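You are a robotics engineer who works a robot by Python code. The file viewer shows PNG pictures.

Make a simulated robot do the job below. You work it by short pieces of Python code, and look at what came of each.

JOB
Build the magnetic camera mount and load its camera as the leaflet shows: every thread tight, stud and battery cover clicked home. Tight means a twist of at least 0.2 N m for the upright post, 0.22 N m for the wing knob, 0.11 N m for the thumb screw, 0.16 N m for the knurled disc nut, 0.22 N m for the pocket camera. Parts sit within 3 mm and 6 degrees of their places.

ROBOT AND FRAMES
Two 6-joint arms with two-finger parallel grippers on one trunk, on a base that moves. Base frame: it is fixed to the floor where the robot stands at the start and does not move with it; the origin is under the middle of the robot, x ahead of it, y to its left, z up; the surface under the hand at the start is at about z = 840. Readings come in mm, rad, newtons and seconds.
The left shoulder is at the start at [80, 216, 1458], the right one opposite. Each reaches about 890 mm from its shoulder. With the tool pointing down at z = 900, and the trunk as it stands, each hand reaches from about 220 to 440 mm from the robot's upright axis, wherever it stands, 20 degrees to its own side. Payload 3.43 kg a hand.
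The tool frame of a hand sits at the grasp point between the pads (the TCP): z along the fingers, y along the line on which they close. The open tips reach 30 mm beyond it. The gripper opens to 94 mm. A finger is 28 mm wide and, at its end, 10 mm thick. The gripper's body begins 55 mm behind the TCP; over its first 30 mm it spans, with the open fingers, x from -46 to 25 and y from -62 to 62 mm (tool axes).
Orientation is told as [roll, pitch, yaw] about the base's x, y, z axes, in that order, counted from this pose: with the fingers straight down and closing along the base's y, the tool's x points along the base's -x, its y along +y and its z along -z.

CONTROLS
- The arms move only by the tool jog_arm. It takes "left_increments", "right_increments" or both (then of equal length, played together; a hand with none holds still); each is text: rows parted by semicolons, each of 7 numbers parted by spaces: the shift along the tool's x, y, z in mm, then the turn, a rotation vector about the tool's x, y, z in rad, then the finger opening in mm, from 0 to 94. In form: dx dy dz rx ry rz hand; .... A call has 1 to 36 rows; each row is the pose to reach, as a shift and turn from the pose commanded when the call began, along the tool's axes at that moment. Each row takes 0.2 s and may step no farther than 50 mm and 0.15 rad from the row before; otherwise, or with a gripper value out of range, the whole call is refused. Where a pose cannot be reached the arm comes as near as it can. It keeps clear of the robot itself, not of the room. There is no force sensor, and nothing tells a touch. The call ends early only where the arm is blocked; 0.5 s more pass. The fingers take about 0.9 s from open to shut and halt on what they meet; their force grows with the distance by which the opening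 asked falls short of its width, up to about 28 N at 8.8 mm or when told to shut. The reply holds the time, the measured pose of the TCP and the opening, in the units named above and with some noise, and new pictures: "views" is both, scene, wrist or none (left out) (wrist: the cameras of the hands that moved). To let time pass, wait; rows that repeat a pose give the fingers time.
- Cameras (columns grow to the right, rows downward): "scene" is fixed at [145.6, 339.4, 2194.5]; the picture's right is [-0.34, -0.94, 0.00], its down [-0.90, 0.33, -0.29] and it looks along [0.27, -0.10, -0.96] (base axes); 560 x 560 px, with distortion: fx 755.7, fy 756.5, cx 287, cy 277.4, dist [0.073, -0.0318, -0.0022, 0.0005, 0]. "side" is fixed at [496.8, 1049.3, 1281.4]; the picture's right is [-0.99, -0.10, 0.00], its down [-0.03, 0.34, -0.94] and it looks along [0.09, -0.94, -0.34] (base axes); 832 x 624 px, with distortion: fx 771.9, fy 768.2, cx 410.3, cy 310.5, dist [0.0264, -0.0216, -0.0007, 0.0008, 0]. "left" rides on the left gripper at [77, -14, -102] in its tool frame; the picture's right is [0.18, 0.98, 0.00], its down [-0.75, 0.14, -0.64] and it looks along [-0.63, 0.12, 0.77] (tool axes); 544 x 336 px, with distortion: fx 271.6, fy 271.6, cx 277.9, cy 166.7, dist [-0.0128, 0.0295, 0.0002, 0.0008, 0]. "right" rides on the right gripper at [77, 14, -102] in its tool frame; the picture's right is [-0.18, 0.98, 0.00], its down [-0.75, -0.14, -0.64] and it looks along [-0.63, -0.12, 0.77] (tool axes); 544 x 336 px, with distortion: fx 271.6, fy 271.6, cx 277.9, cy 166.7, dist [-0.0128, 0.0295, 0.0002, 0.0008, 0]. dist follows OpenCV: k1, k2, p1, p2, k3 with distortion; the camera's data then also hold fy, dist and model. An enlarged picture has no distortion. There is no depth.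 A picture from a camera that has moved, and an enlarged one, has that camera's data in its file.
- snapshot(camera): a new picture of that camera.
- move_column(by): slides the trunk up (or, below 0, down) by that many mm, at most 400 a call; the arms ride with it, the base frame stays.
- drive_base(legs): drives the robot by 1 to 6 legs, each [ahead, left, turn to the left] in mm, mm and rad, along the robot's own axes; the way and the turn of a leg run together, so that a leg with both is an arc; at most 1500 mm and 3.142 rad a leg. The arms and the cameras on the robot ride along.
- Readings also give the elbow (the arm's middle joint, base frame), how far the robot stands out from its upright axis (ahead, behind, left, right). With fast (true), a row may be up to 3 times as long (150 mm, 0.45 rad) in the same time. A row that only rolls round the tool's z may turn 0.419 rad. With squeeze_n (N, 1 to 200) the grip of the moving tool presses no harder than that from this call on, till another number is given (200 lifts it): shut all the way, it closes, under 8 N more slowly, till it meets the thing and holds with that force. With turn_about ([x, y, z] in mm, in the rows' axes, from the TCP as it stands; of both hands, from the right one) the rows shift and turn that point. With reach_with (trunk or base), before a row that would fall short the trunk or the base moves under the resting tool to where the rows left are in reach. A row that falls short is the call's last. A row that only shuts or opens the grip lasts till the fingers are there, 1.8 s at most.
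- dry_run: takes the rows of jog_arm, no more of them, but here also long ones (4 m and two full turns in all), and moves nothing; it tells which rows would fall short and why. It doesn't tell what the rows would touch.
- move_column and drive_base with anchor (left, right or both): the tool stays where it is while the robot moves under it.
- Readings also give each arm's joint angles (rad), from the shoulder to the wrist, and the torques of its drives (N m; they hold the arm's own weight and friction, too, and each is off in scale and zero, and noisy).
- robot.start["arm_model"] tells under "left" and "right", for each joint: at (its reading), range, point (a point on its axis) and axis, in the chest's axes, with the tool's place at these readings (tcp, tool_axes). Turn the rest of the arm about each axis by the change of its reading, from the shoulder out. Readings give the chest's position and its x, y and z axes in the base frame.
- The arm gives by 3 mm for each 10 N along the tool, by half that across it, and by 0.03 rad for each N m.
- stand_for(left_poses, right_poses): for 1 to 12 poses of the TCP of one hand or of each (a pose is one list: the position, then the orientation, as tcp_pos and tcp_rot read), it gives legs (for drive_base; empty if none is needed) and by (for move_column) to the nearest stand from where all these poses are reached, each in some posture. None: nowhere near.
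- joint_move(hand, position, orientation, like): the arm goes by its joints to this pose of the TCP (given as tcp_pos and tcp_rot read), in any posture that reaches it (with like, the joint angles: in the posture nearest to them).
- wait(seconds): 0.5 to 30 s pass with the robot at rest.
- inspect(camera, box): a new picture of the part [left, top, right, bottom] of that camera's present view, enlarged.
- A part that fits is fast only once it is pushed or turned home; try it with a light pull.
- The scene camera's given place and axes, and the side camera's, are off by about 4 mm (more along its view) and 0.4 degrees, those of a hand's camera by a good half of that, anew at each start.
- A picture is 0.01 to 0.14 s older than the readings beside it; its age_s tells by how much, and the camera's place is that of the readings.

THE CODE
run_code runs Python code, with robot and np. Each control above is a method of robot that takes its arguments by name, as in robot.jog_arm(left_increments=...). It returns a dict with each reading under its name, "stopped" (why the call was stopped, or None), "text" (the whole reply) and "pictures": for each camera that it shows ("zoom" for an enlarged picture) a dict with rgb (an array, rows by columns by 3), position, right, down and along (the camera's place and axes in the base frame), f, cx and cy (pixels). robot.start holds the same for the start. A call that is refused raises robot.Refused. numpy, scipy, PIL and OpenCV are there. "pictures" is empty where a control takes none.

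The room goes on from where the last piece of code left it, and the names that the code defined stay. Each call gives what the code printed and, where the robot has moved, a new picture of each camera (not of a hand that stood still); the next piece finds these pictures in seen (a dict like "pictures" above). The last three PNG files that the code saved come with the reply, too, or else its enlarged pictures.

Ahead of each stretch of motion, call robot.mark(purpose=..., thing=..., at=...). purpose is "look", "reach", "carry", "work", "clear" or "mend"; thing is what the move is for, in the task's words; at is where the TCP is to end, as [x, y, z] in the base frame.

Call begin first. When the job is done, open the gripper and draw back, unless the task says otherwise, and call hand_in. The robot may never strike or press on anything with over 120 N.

Request:
begin()

```text
The code runs in /workdir/runs/start0.
time: 0.0
left_tcp_pos: [399.8, 446.4, 999.4]
left_tcp_rot: [0.0, 0.001, 0.0]
left_width: 94.1
left_joint angles: [0.623, 0.152, 0.0, 1.852, 0.0, -2.004, -0.623]
left_joint torques: [-0.12, 11.0, -1.02, 7.45, 0.01, -0.01, -0.01]
left_elbow: [154.3, 271.1, 1103.6]
right_tcp_pos: [554.4, -43.8, 1000.3]
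right_tcp_rot: [0.001, -0.001, -0.001]
right_width: 94.2
right_joint angles: [-0.347, 0.447, 0.0, 1.422, 0.0, -1.869, 0.347]
right_joint torques: [0.98, 16.62, -1.25, 7.0, 0.1, 0.21, 0.06]
right_elbow: [260.5, -152.3, 1147.7]
trunk travel left (down, up): [-789.0, 51.0]
robot x, y, heading: [1.5, 0.5, 0.003]
stands out: [603.0, 332.0, 508.0, 305.0]
chest position: [-0.3, 0.7, 1457.6]
chest axes: [[1.0, 0.0, -0.0002], [0.0, 1.0, -0.0001], [0.0002, 0.0001, 1.0]]
at 0 s; pictures: scene, right, left, side
```

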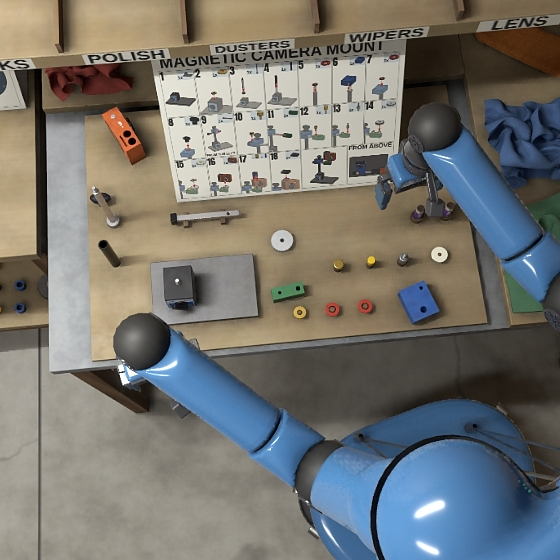

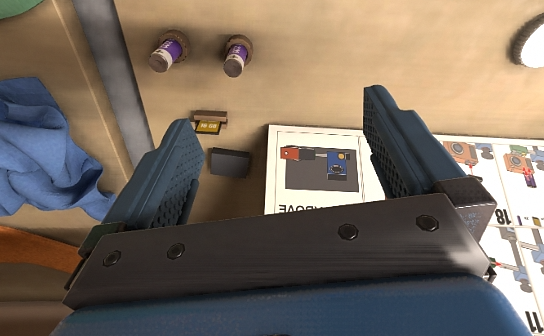

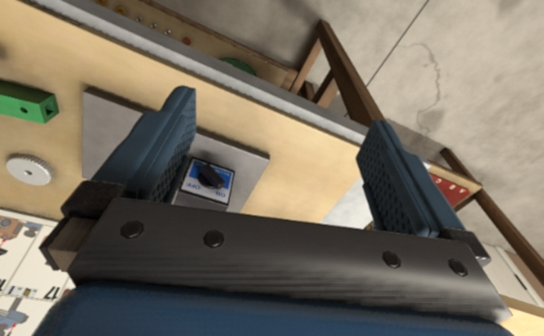

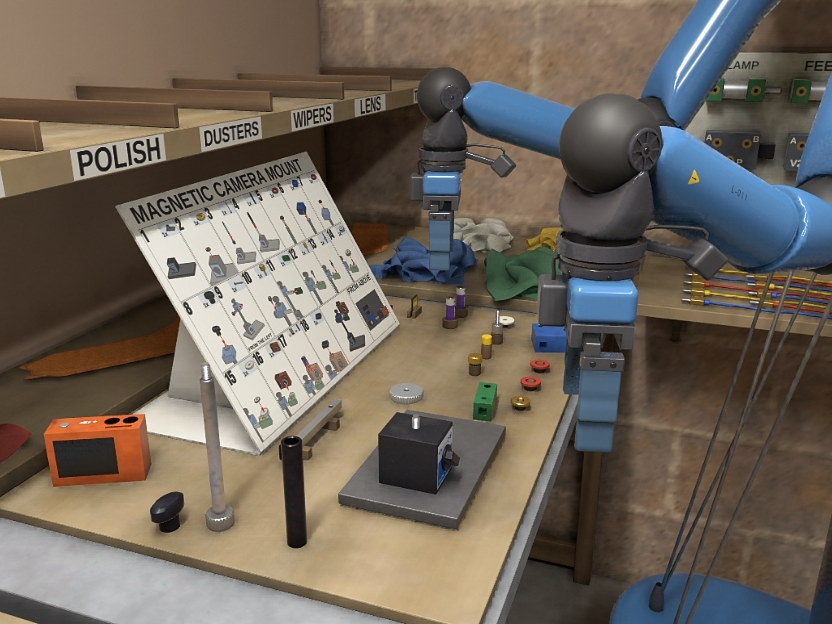

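```python
from PIL import Image
import cv2, os
print(os.getcwd())
print(robot.start.keys())
print(robot.start['arm_model'])
def insp(cam, box, name=None):
    r = robot.inspect(camera=cam, box=box)
    p = r['pictures']['zoom']
    if name: Image.fromarray(p['rgb']).save(name)
    return p
p=insp('scene',[150,35,420,205],'a.png')
print(p['rgb'].shape, {k:v for k,v in p.items() if k!='rgb'})
```

```text
/workdir/runs/start0
dict_keys(['stopped', 'text', 'time', 'left_tcp_pos', 'left_tcp_rot', 'left_width', 'left_joint angles', 'left_joint torques', 'left_elbow', 'right_tcp_pos', 'right_tcp_rot', 'right_width', 'right_joint angles', 'right_joint torques', 'right_elbow', 'trunk travel left (down, up)', 'robot x, y, heading', 'stands out', 'chest position', 'chest axes', 'pictures', 'arm_model'])
{'left': {'at': [0.62361, 0.15202, 0.0, 1.85232, 0.0, -2.00434, -0.62361], 'range': [[-1.8675, 1.8675], [-1.15192, 2.16421], [0.0, 0.0], [0.03491, 2.56563], [-2.86234, 2.86234], [-2.00713, 2.00713], [-3.00197, 3.00197]], 'point': [[79.7, 215.5, 102.1], [79.7, 215.5, 0.2], [93.1, 225.1, -107.2], [154.0, 268.9, -352.4], [241.5, 331.9, -343.3], [400.5, 446.3, -252.5], [400.5, 446.3, -322.5]], 'axis': [[-0.0002, -0.0001, 1.0], [0.5839, -0.8118, 0.0001], [0.0, 0.0, 0.0], [0.5839, -0.8118, 0.0001], [-0.7366, -0.5299, -0.4203], [0.5839, -0.8118, 0.0], [-0.0002, -0.0001, 1.0]], 'slides': [False, False, False, False, False, False, False], 'tcp': [400.6, 446.3, -457.5], 'tool_axes': [[-1.0, 0.0, -0.0002], [0.0, 1.0, 0.0001], [0.0002, 0.0001, -1.0]]}, 'right': {'at': [-0.34732, 0.44733, 0.0, 1.42157, 0.0, -1.8689, 0.34732], 'range': [[-1.8675, 1.8675], [-1.15192, 2.16421], [0.0, 0.0], [0.03491, 2.56563], [-2.86234, 2.86234], [-2.00713, 2.00713], [-3.00197, 3.00197]], 'point': [[79.7, -215.8,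 102.1], [79.7, -215.8, 0.2], [123.9, -199.7, -97.8], [258.5, -151.0, -310.5], [360.1, -114.3, -316.0], [554.2, -44.0, -252.6], [554.2, -44.0, -322.6]], 'axis': [[0.0002, 0.0001, -1.0], [0.3403, -0.9403, 0.0], [0.0, 0.0, 0.0], [0.3403, -0.9403, 0.0], [0.8988, 0.3253, 0.2939], [0.3403, -0.9403, 0.0001], [0.0002, 0.0, -1.0]], 'slides': [False, False, False, False, False, False, False], 'tcp': [554.2, -44.0, -457.6], 'tool_axes': [[-1.0, 0.0, -0.0002], [0.0, 1.0, 0.0], [0.0002, 0.0, -1.0]]}}
(560, 560, 3) {'position': array([ 145.6,  339.4, 2194.5]), 'right': array([-0.345 , -0.9386,  0.    ]), 'down': array([-0.8986,  0.3303, -0.289 ]), 'along': array([ 0.2712, -0.0997, -0.9573]), 'f': 1572.3, 'cx': 284.1, 'cy': 595.1, 'age_s': 0.128}
at 0 s; pictures: a.png
```

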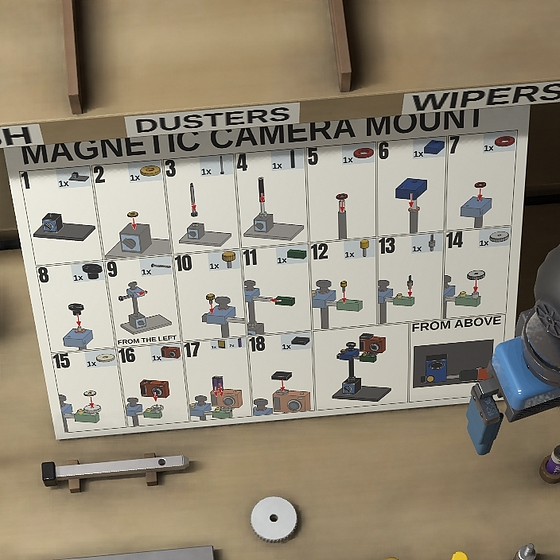

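```python
def tile(ims, cols, name, scale=1):
    h=max(i.shape[0] for i in ims); w=max(i.shape[1] for i in ims)
    rows=(len(ims)+cols-1)//cols
    out=np.zeros((rows*h, cols*w,3),np.uint8)
    for k,i in enumerate(ims):
        r,c=divmod(k,cols); out[r*h:r*h+i.shape[0], c*w:c*w+i.shape[1]]=i
    if scale!=1: out=cv2.resize(out,None,fx=scale,fy=scale,interpolation=cv2.INTER_CUBIC)
    Image.fromarray(out).save(name)
def zz(cam,box): return insp(cam,box)['rgb']
tile([zz('scene',[155,62,225,132]),zz('scene',[220,57,290,127]),zz('scene',[285,52,355,122]),zz('scene',[340,48,410,118])],2,'a.png',1.3)
tile([zz('scene',[160,105,230,175]),zz('scene',[225,100,295,170]),zz('scene',[285,96,355,166]),zz('scene',[335,92,405,162])],2,'b.png',1.3)
tile([zz('scene',[165,145,235,215]),zz('scene',[225,140,295,210]),zz('scene',[285,132,355,202]),zz('scene',[335,130,405,200])],2,'c.png',1.3)
```

```text
at 0 s; pictures: a.png, b.png, c.png
```

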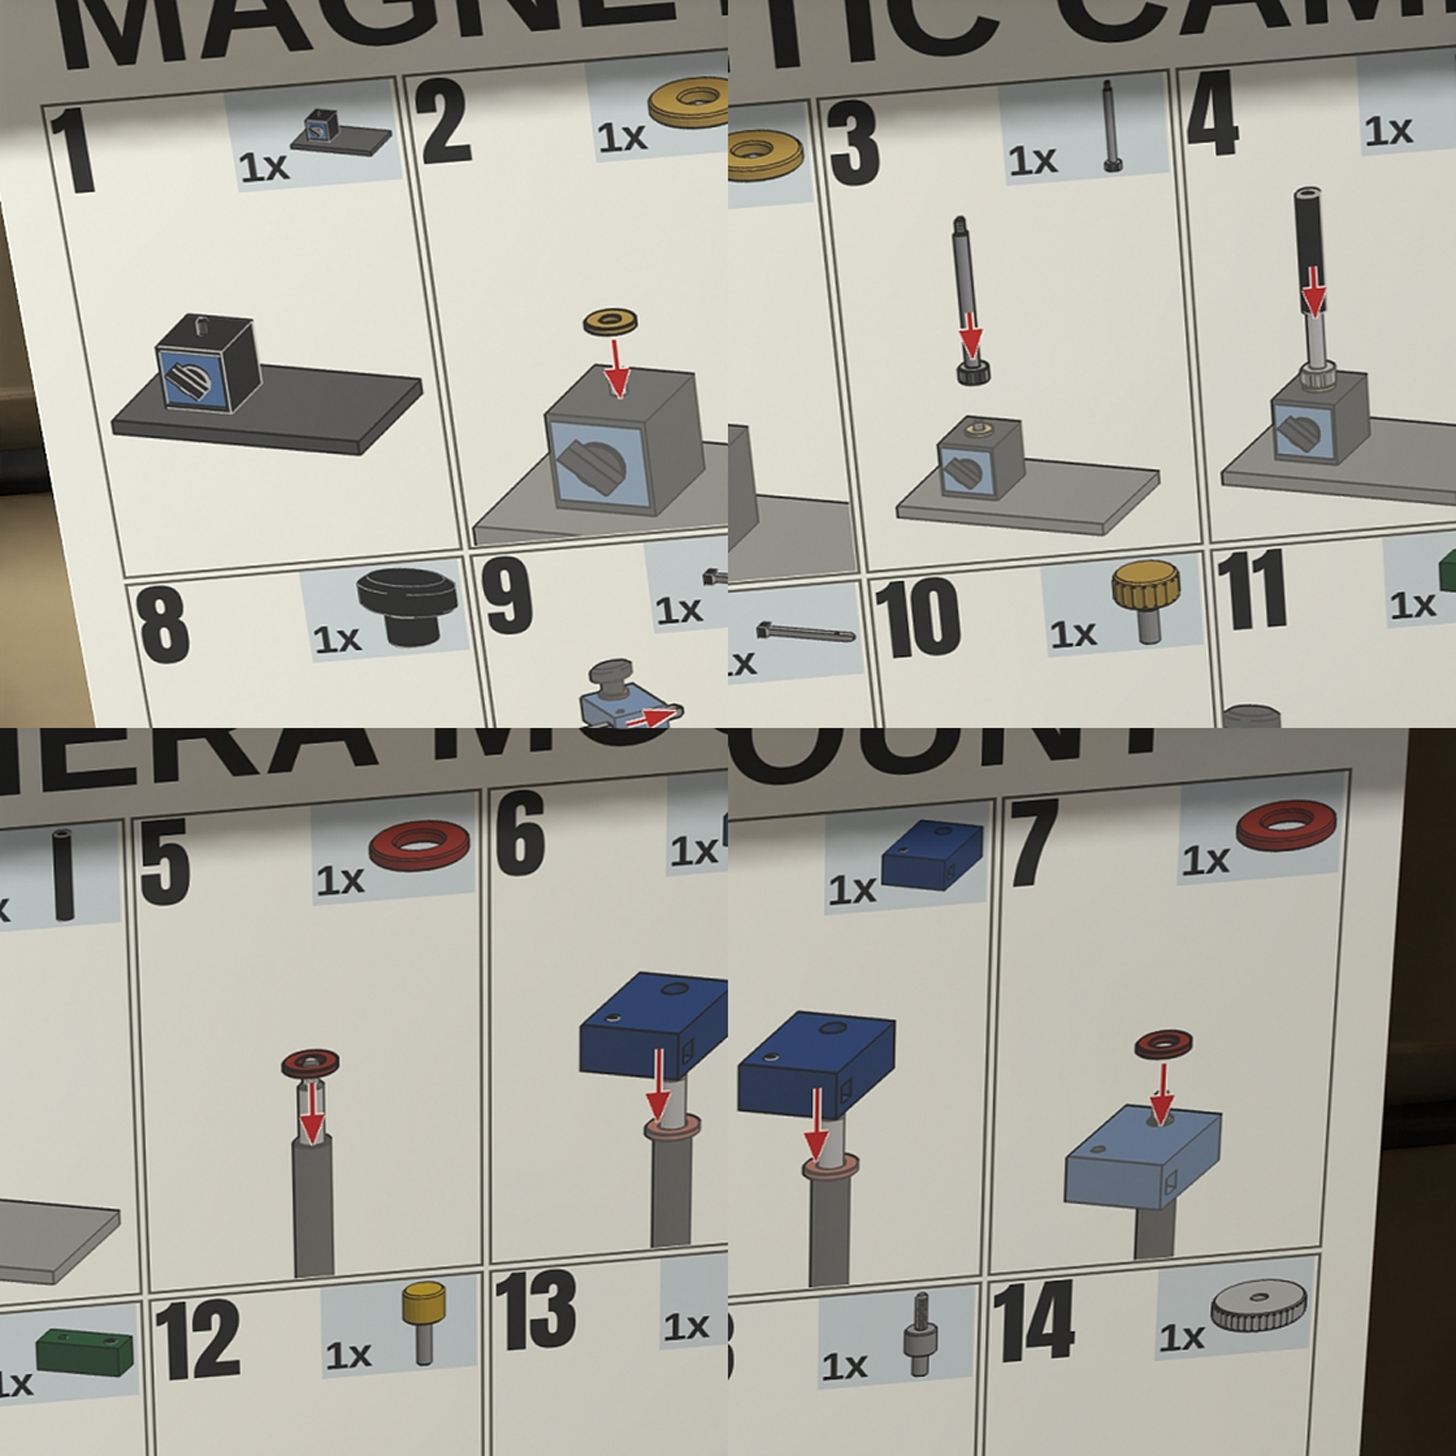

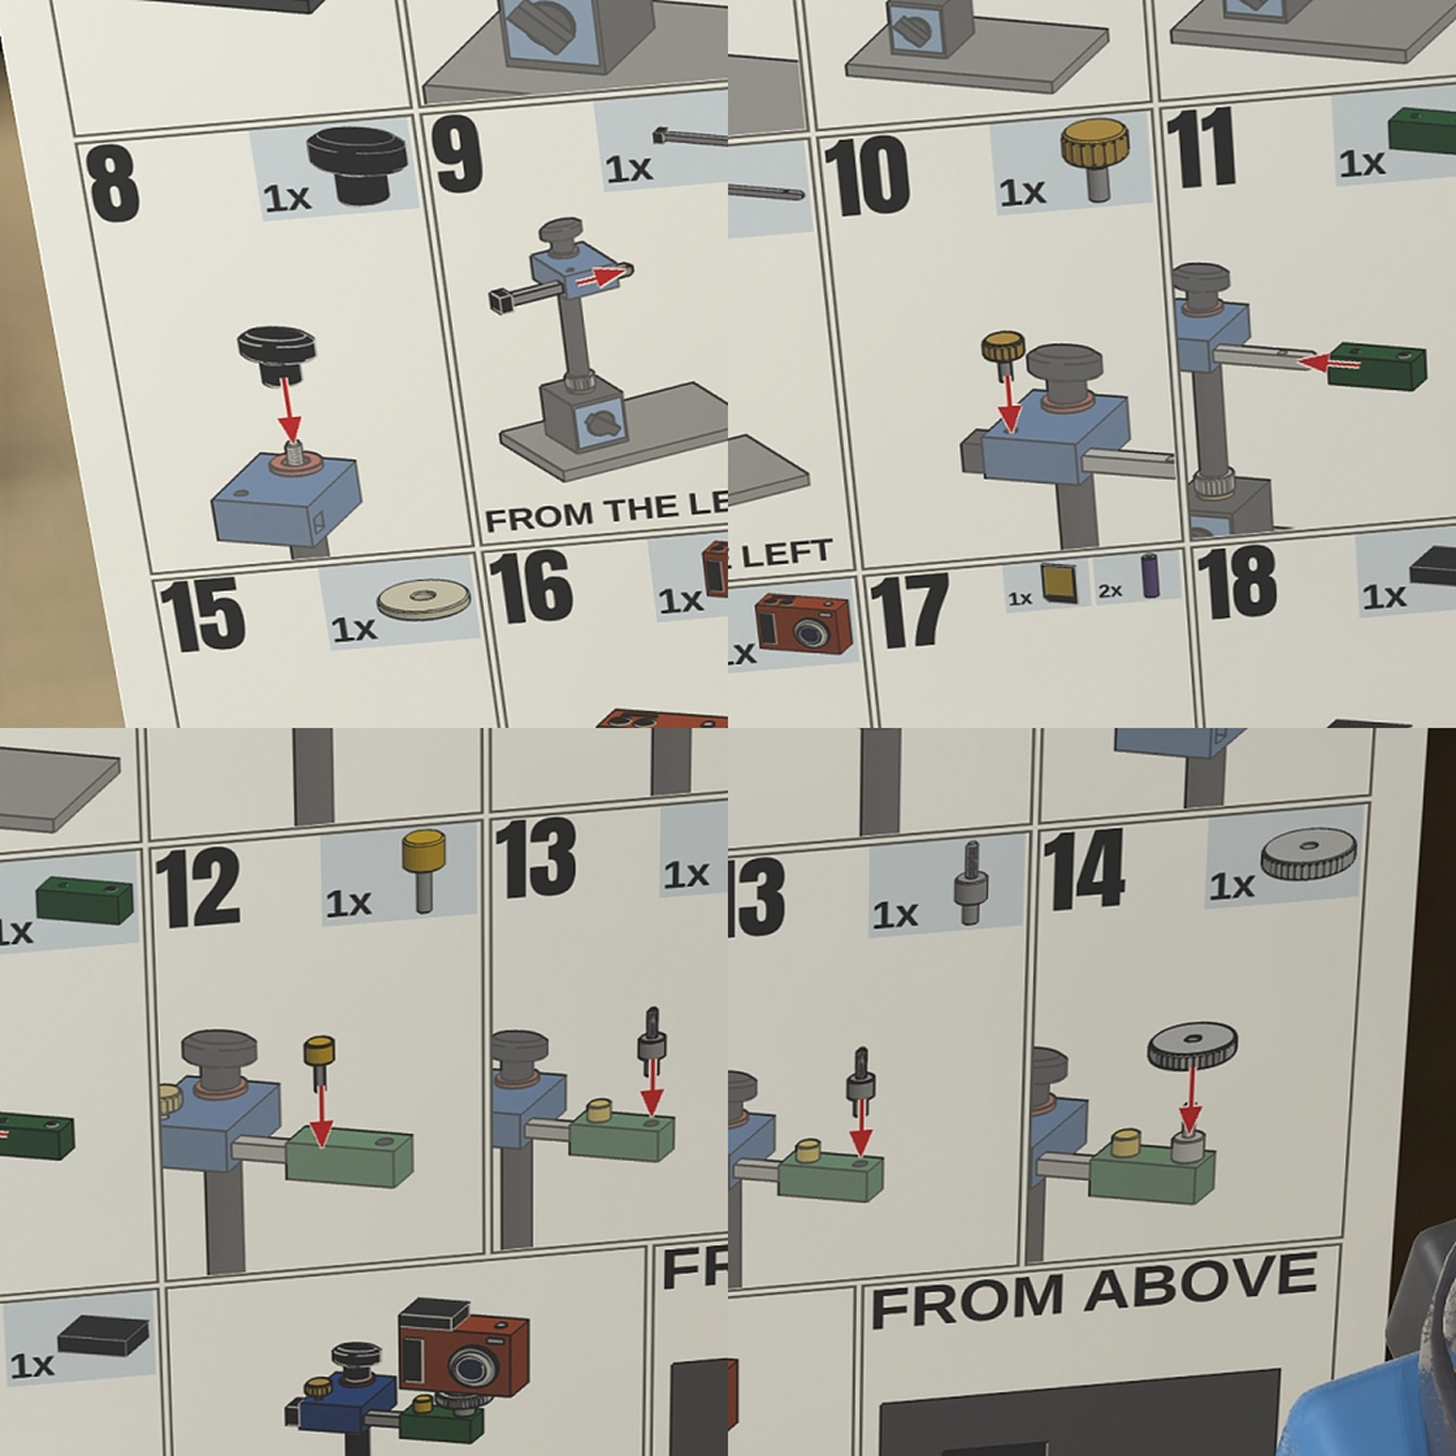

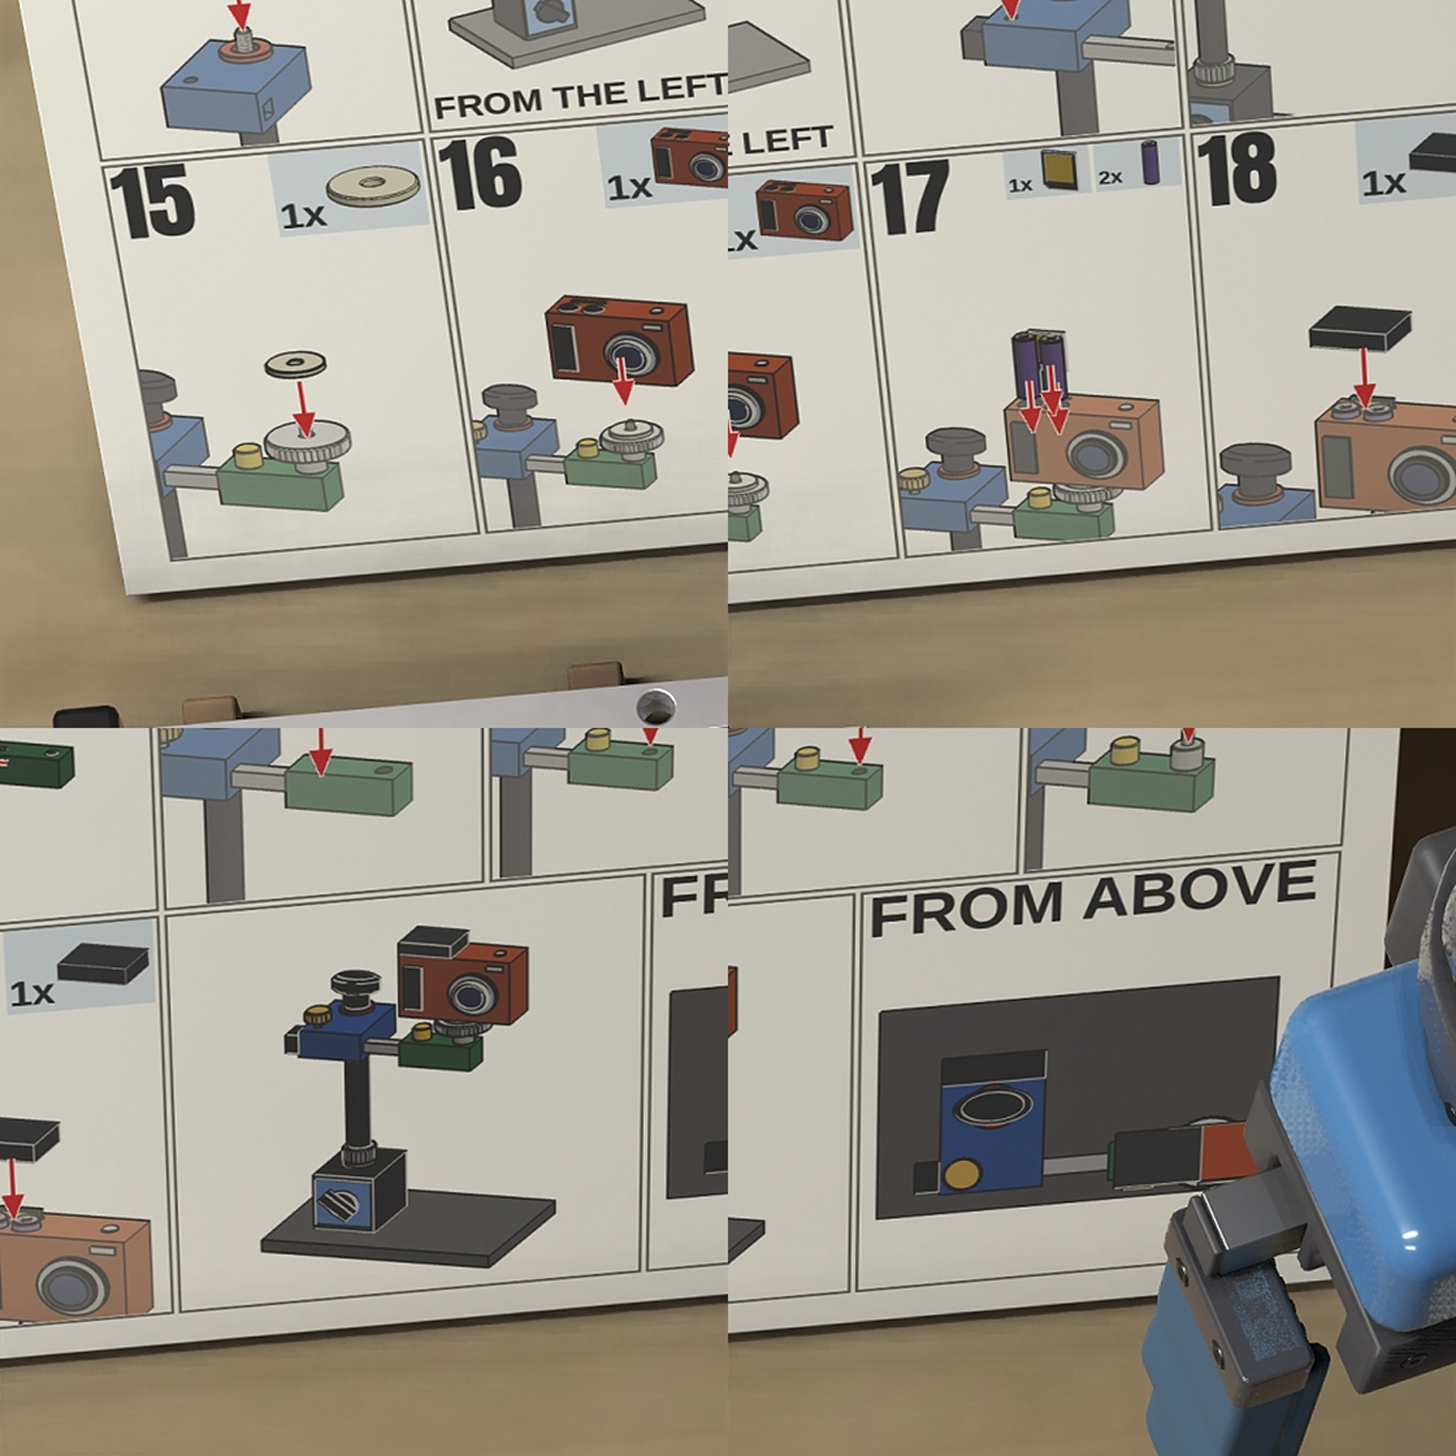

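```python
tile([zz('scene',[80,180,173,273]),zz('scene',[140,245,233,338]),zz('scene',[255,230,348,323]),zz('scene',[350,235,443,328])],2,'a.png',1.3)
tile([zz('scene',[160,175,253,268]),zz('scene',[80,90,173,183]),zz('scene',[385,175,478,268]),zz('right',[140,20,280,190])],2,'b.png',1.3)
tile([zz('right',[250,100,390,220]),zz('side',[330,270,420,360])],2,'c.png',1.3)
```

```text
at 0 s; pictures: a.png, b.png
```

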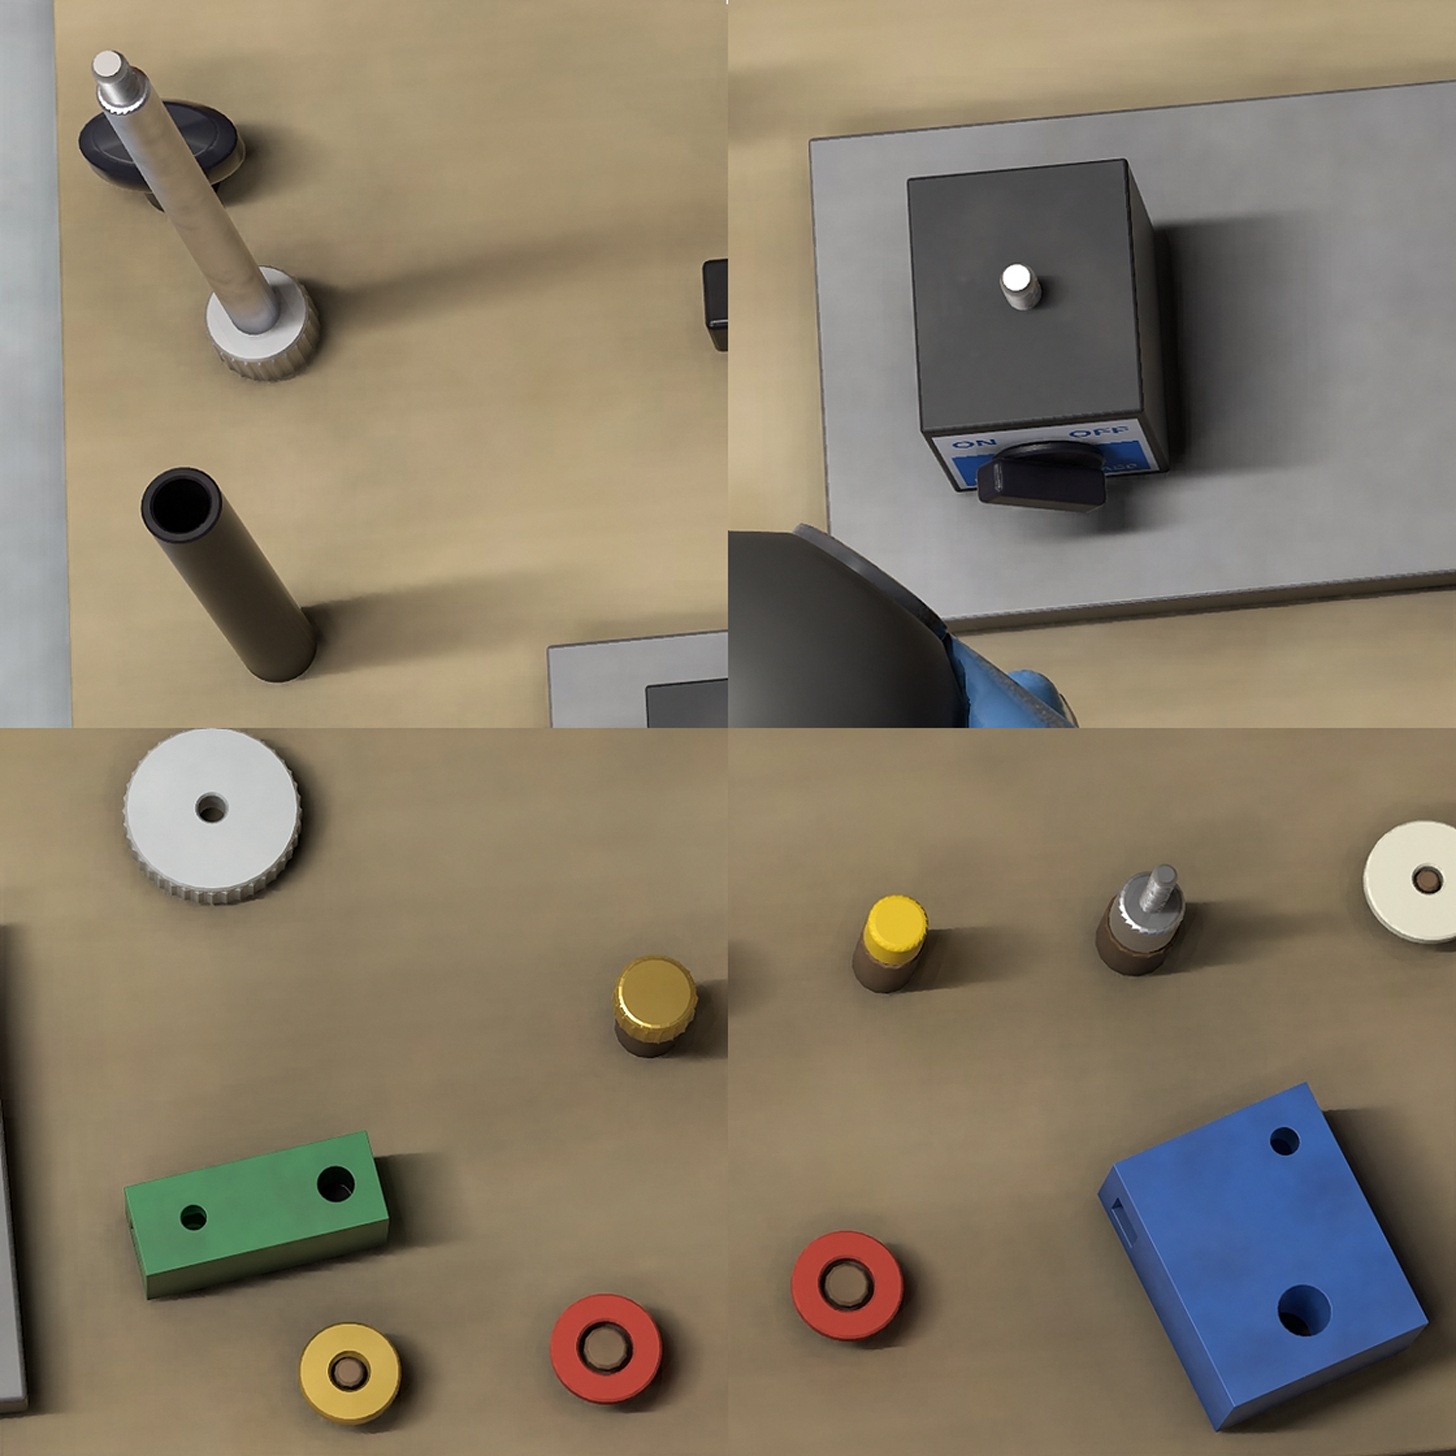

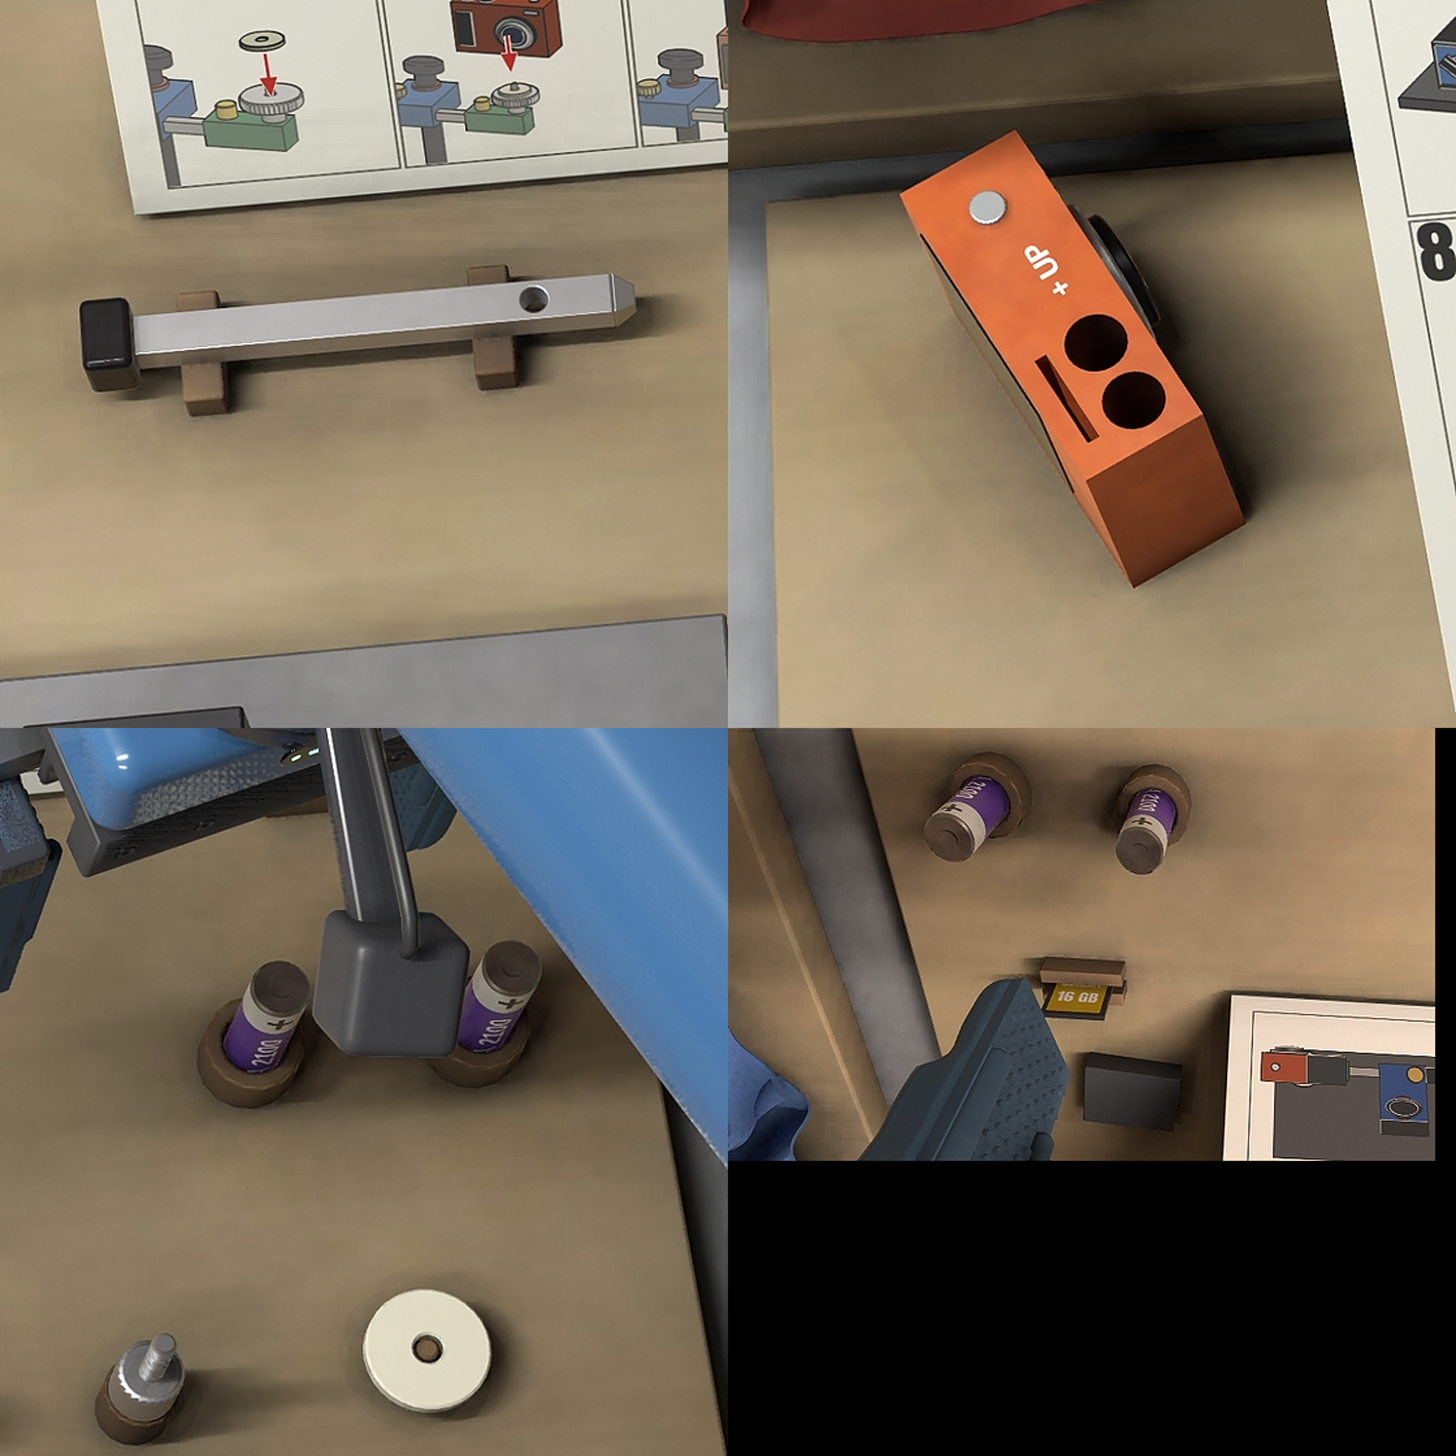

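```python
tile([zz('side',[30,390,170,500]),zz('side',[130,440,270,550]),zz('side',[250,380,390,490]),zz('side',[350,390,490,500])],2,'a.png',1.0)
tile([zz('side',[450,320,590,430]),zz('side',[390,270,530,380]),zz('side',[150,350,290,460]),zz('side',[230,450,370,560])],2,'b.png',1.0)
```

```text
at 0 s; pictures: a.png, b.png
```

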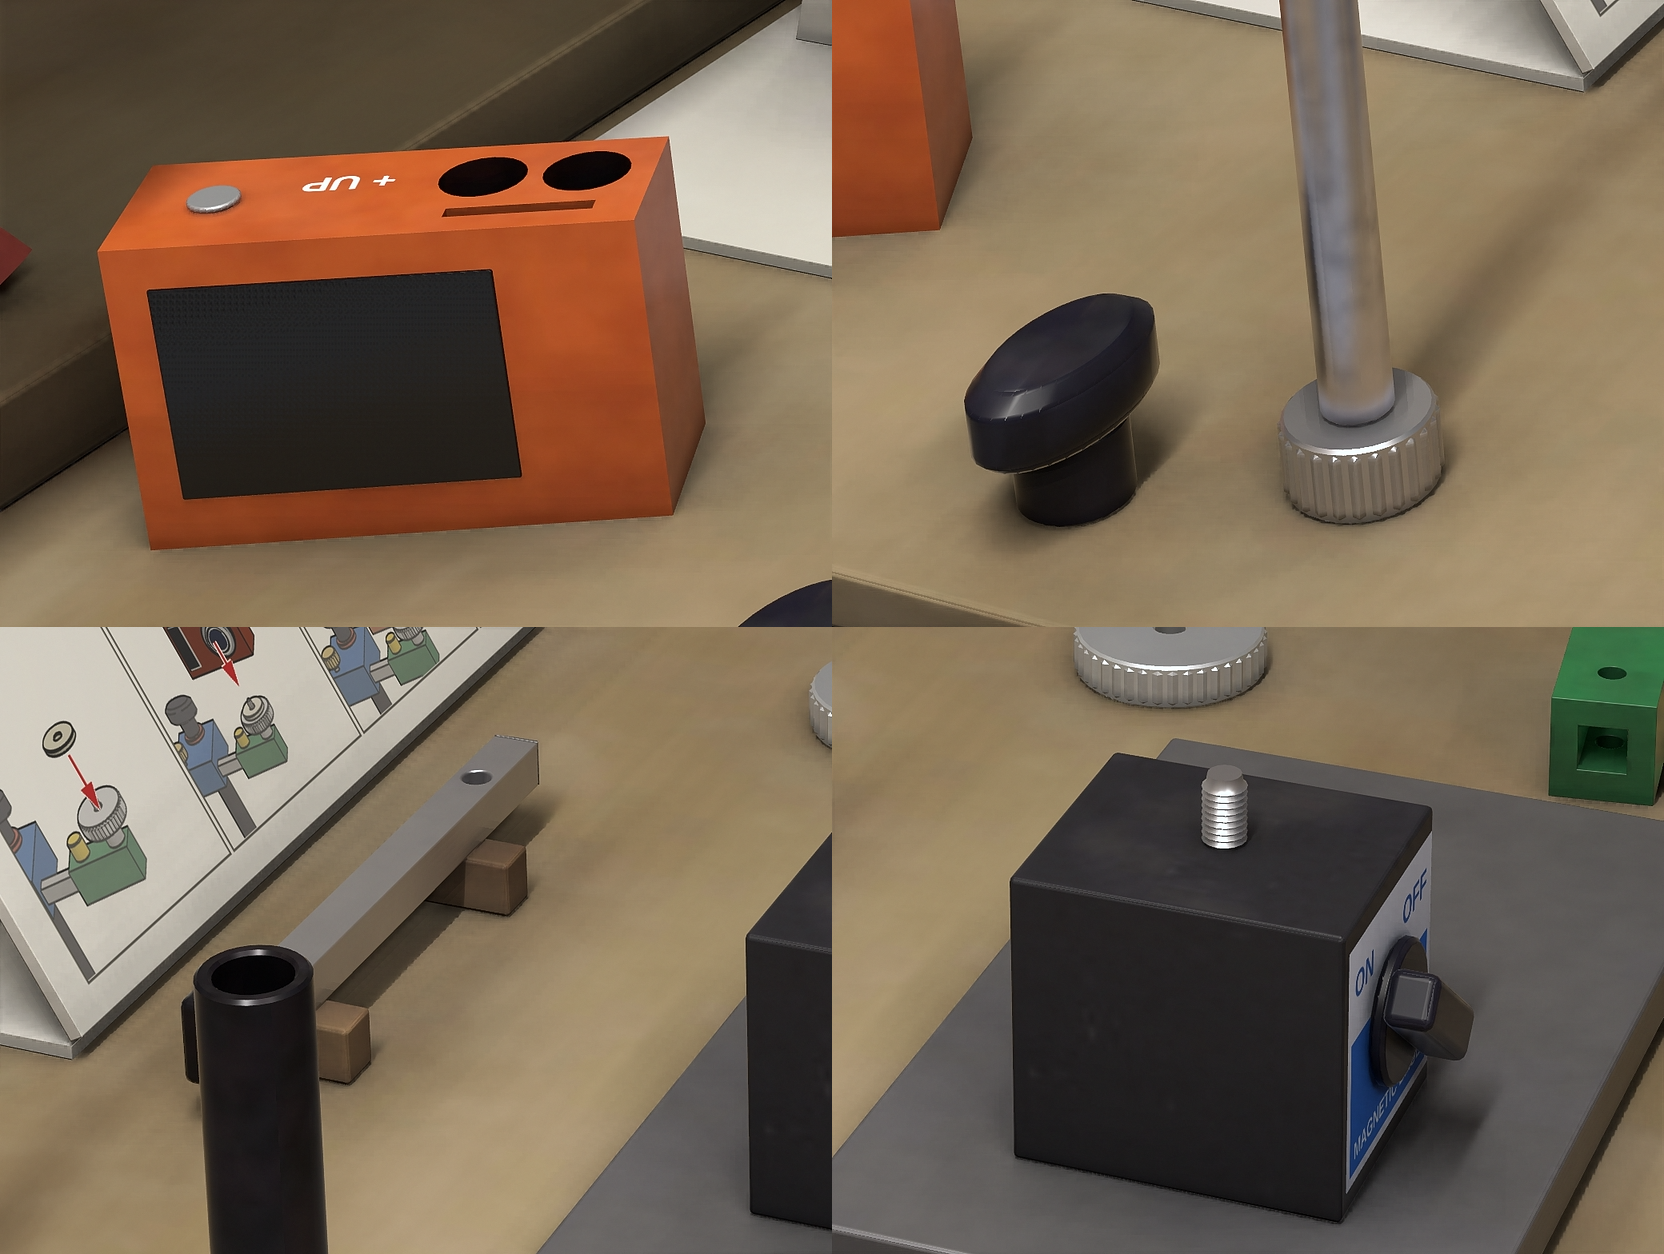

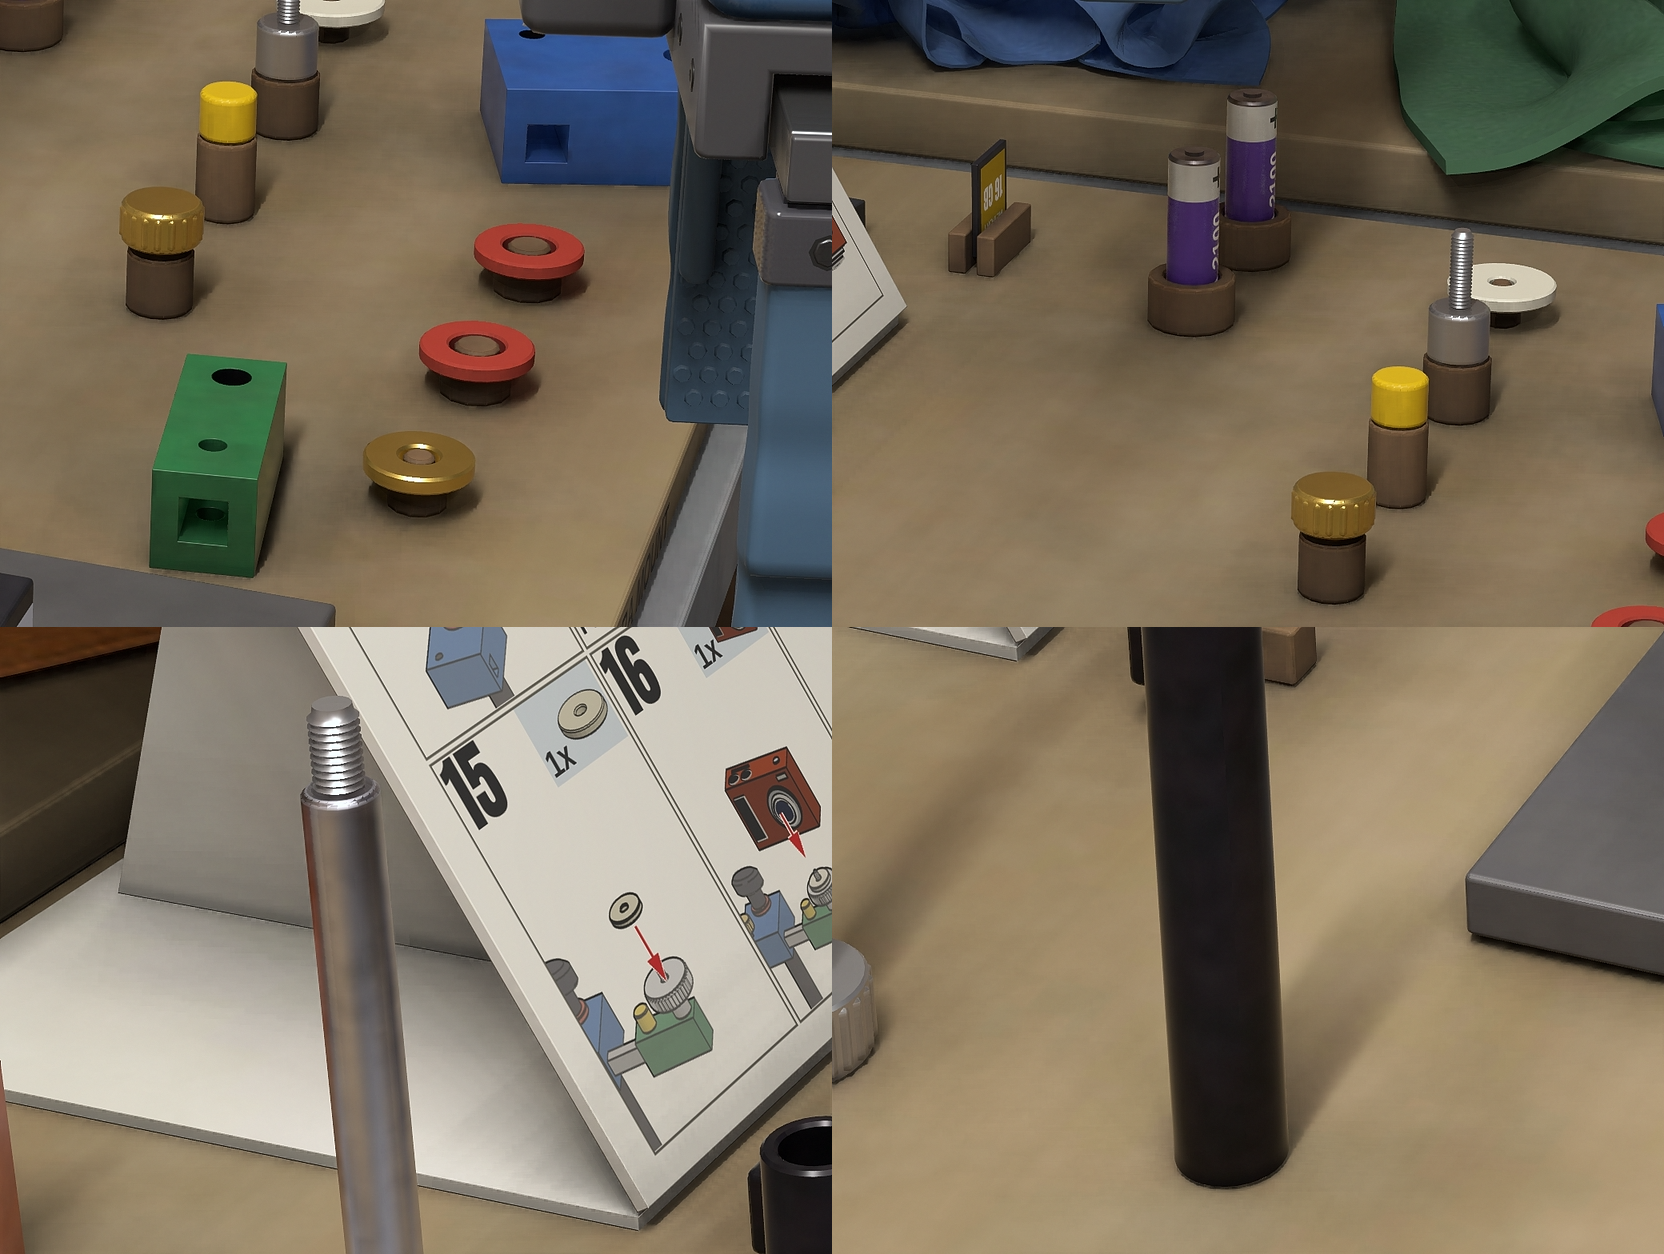

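```python
import time
r=robot.inspect(camera='left',box=[100,50,300,250]); print(r.keys()); print(r['text'])
print({k:v for k,v in r['pictures']['zoom'].items() if k!='rgb'}, r['pictures']['zoom']['rgb'].shape)
r=robot.snapshot(camera='left'); print(r.keys()); print(r['text'])
print({k:v for k,v in r['pictures']['left'].items() if k!='rgb'})
for i in range(4):
    r=robot.snapshot(camera='left'); print(r['pictures']['left']['position'], r['pictures']['left']['right'], r['pictures']['left']['along'])
for k in robot.start['pictures']: print(k,{a:v for a,v in robot.start['pictures'][k].items() if a!='rgb'})
print(robot.dry_run(right_increments='-50 0 100 0 0 0 94')['text'])
print(robot.dry_run(right_increments='-150 0 100 0 0 0 94')['text'])
print([m for m in dir(robot) if not m.startswith('_')])
```

```text
dict_keys(['stopped', 'text', '1.66 times; it has an f, cx and cy of its own', 'pictures'])
1.66 times; it has an f, cx and cy of its own
{'position': array([ 323.8,  431.9, 1101.1]), 'right': array([-1.845e-01,  9.828e-01, -9.000e-04]), 'down': array([0.7537, 0.1421, 0.6417]), 'along': array([ 0.6308,  0.1178, -0.767 ]), 'f': 451.0, 'cx': 401.5, 'cy': 194.1, 'age_s': 0.105} (333, 544, 3)
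dict_keys(['stopped', 'text', 'taken', 'pictures'])
taken
{'position': array([ 323.8,  431.9, 1101.1]), 'right': array([-1.845e-01,  9.828e-01, -9.000e-04]), 'down': array([0.7537, 0.1421, 0.6417]), 'along': array([ 0.6308,  0.1178, -0.767 ]), 'f': 271.6, 'cx': 277.9, 'cy': 166.7, 'fy': 271.6, 'dist': array([-0.0128,  0.0295,  0.0002,  0.0008,  0.    ]), 'model': 'radial', 'age_s': 0.105}
[ 323.8  431.9 1101.1] [-1.845e-01  9.828e-01 -9.000e-04] [ 0.6308  0.1178 -0.767 ]
[ 323.8  431.9 1101.1] [-1.845e-01  9.828e-01 -9.000e-04] [ 0.6308  0.1178 -0.767 ]
[ 323.8  431.9 1101.1] [-1.845e-01  9.828e-01 -9.000e-04] [ 0.6308  0.1178 -0.767 ]
[ 323.8  431.9 1101.1] [-1.845e-01  9.828e-01 -9.000e-04] [ 0.6308  0.1178 -0.767 ]
scene {'position': array([ 145.6,  339.4, 2194.5]), 'right': array([-0.345 , -0.9386,  0.    ]), 'down': array([-0.8986,  0.3303, -0.289 ]), 'along': array([ 0.2712, -0.0997, -0.9573]), 'f': 755.7, 'cx': 287.0, 'cy': 277.4, 'fy': 756.5, 'dist': array([ 0.073 , -0.0318, -0.0022,  0.0005,  0.    ]), 'model': 'radial', 'age_s': 0.128}
right {'position': array([ 476.8,  -30.7, 1101.3]), 'right': array([0.1827, 0.9832, 0.0017]), 'down': array([ 0.7529, -0.1411,  0.6428]), 'along': array([ 0.6323, -0.1161, -0.766 ]), 'f': 271.6, 'cx': 277.9, 'cy': 166.7, 'fy': 271.6, 'dist': array([-0.0128,  0.0295,  0.0002,  0.0008,  0.    ]), 'model': 'radial', 'age_s': 0.121}
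left {'position': array([ 323.8,  431.9, 1101.1]), 'right': array([-1.845e-01,  9.828e-01, -9.000e-04]), 'down': array([0.7537, 0.1421, 0.6417]), 'along': array([ 0.6308,  0.1178, -0.767 ]), 'f': 271.6, 'cx': 277.9, 'cy': 166.7, 'fy': 271.6, 'dist': array([-0.0128,  0.0295,  0.0002,  0.0008,  0.    ]), 'model': 'radial', 'age_s': 0.105}
side {'position': array([ 496.8, 1049.3, 1281.4]), 'right': array([-0.995 , -0.0997,  0.    ]), 'down': array([-0.0339,  0.3381, -0.9405]), 'along': array([ 0.0937, -0.9358, -0.3398]), 'f': 771.9, 'cx': 410.3, 'cy': 310.5, 'fy': 768.2, 'dist': array([ 0.0264, -0.0216, -0.0007,  0.0008,  0.    ]), 'model': 'radial', 'age_s': 0.119}
every row is in reach
right hand would fall short: row 1 (row 1: the arm is stretched; short by 56.0 mm and 0.0 rad; the last pose is in reach with the trunk moved by -150.0 mm; with reach_with the robot looks for a place from which the rows are in reach)
['Refused', 'start']
at 0 s; pictures: scene, side, 033_zoom.png
```

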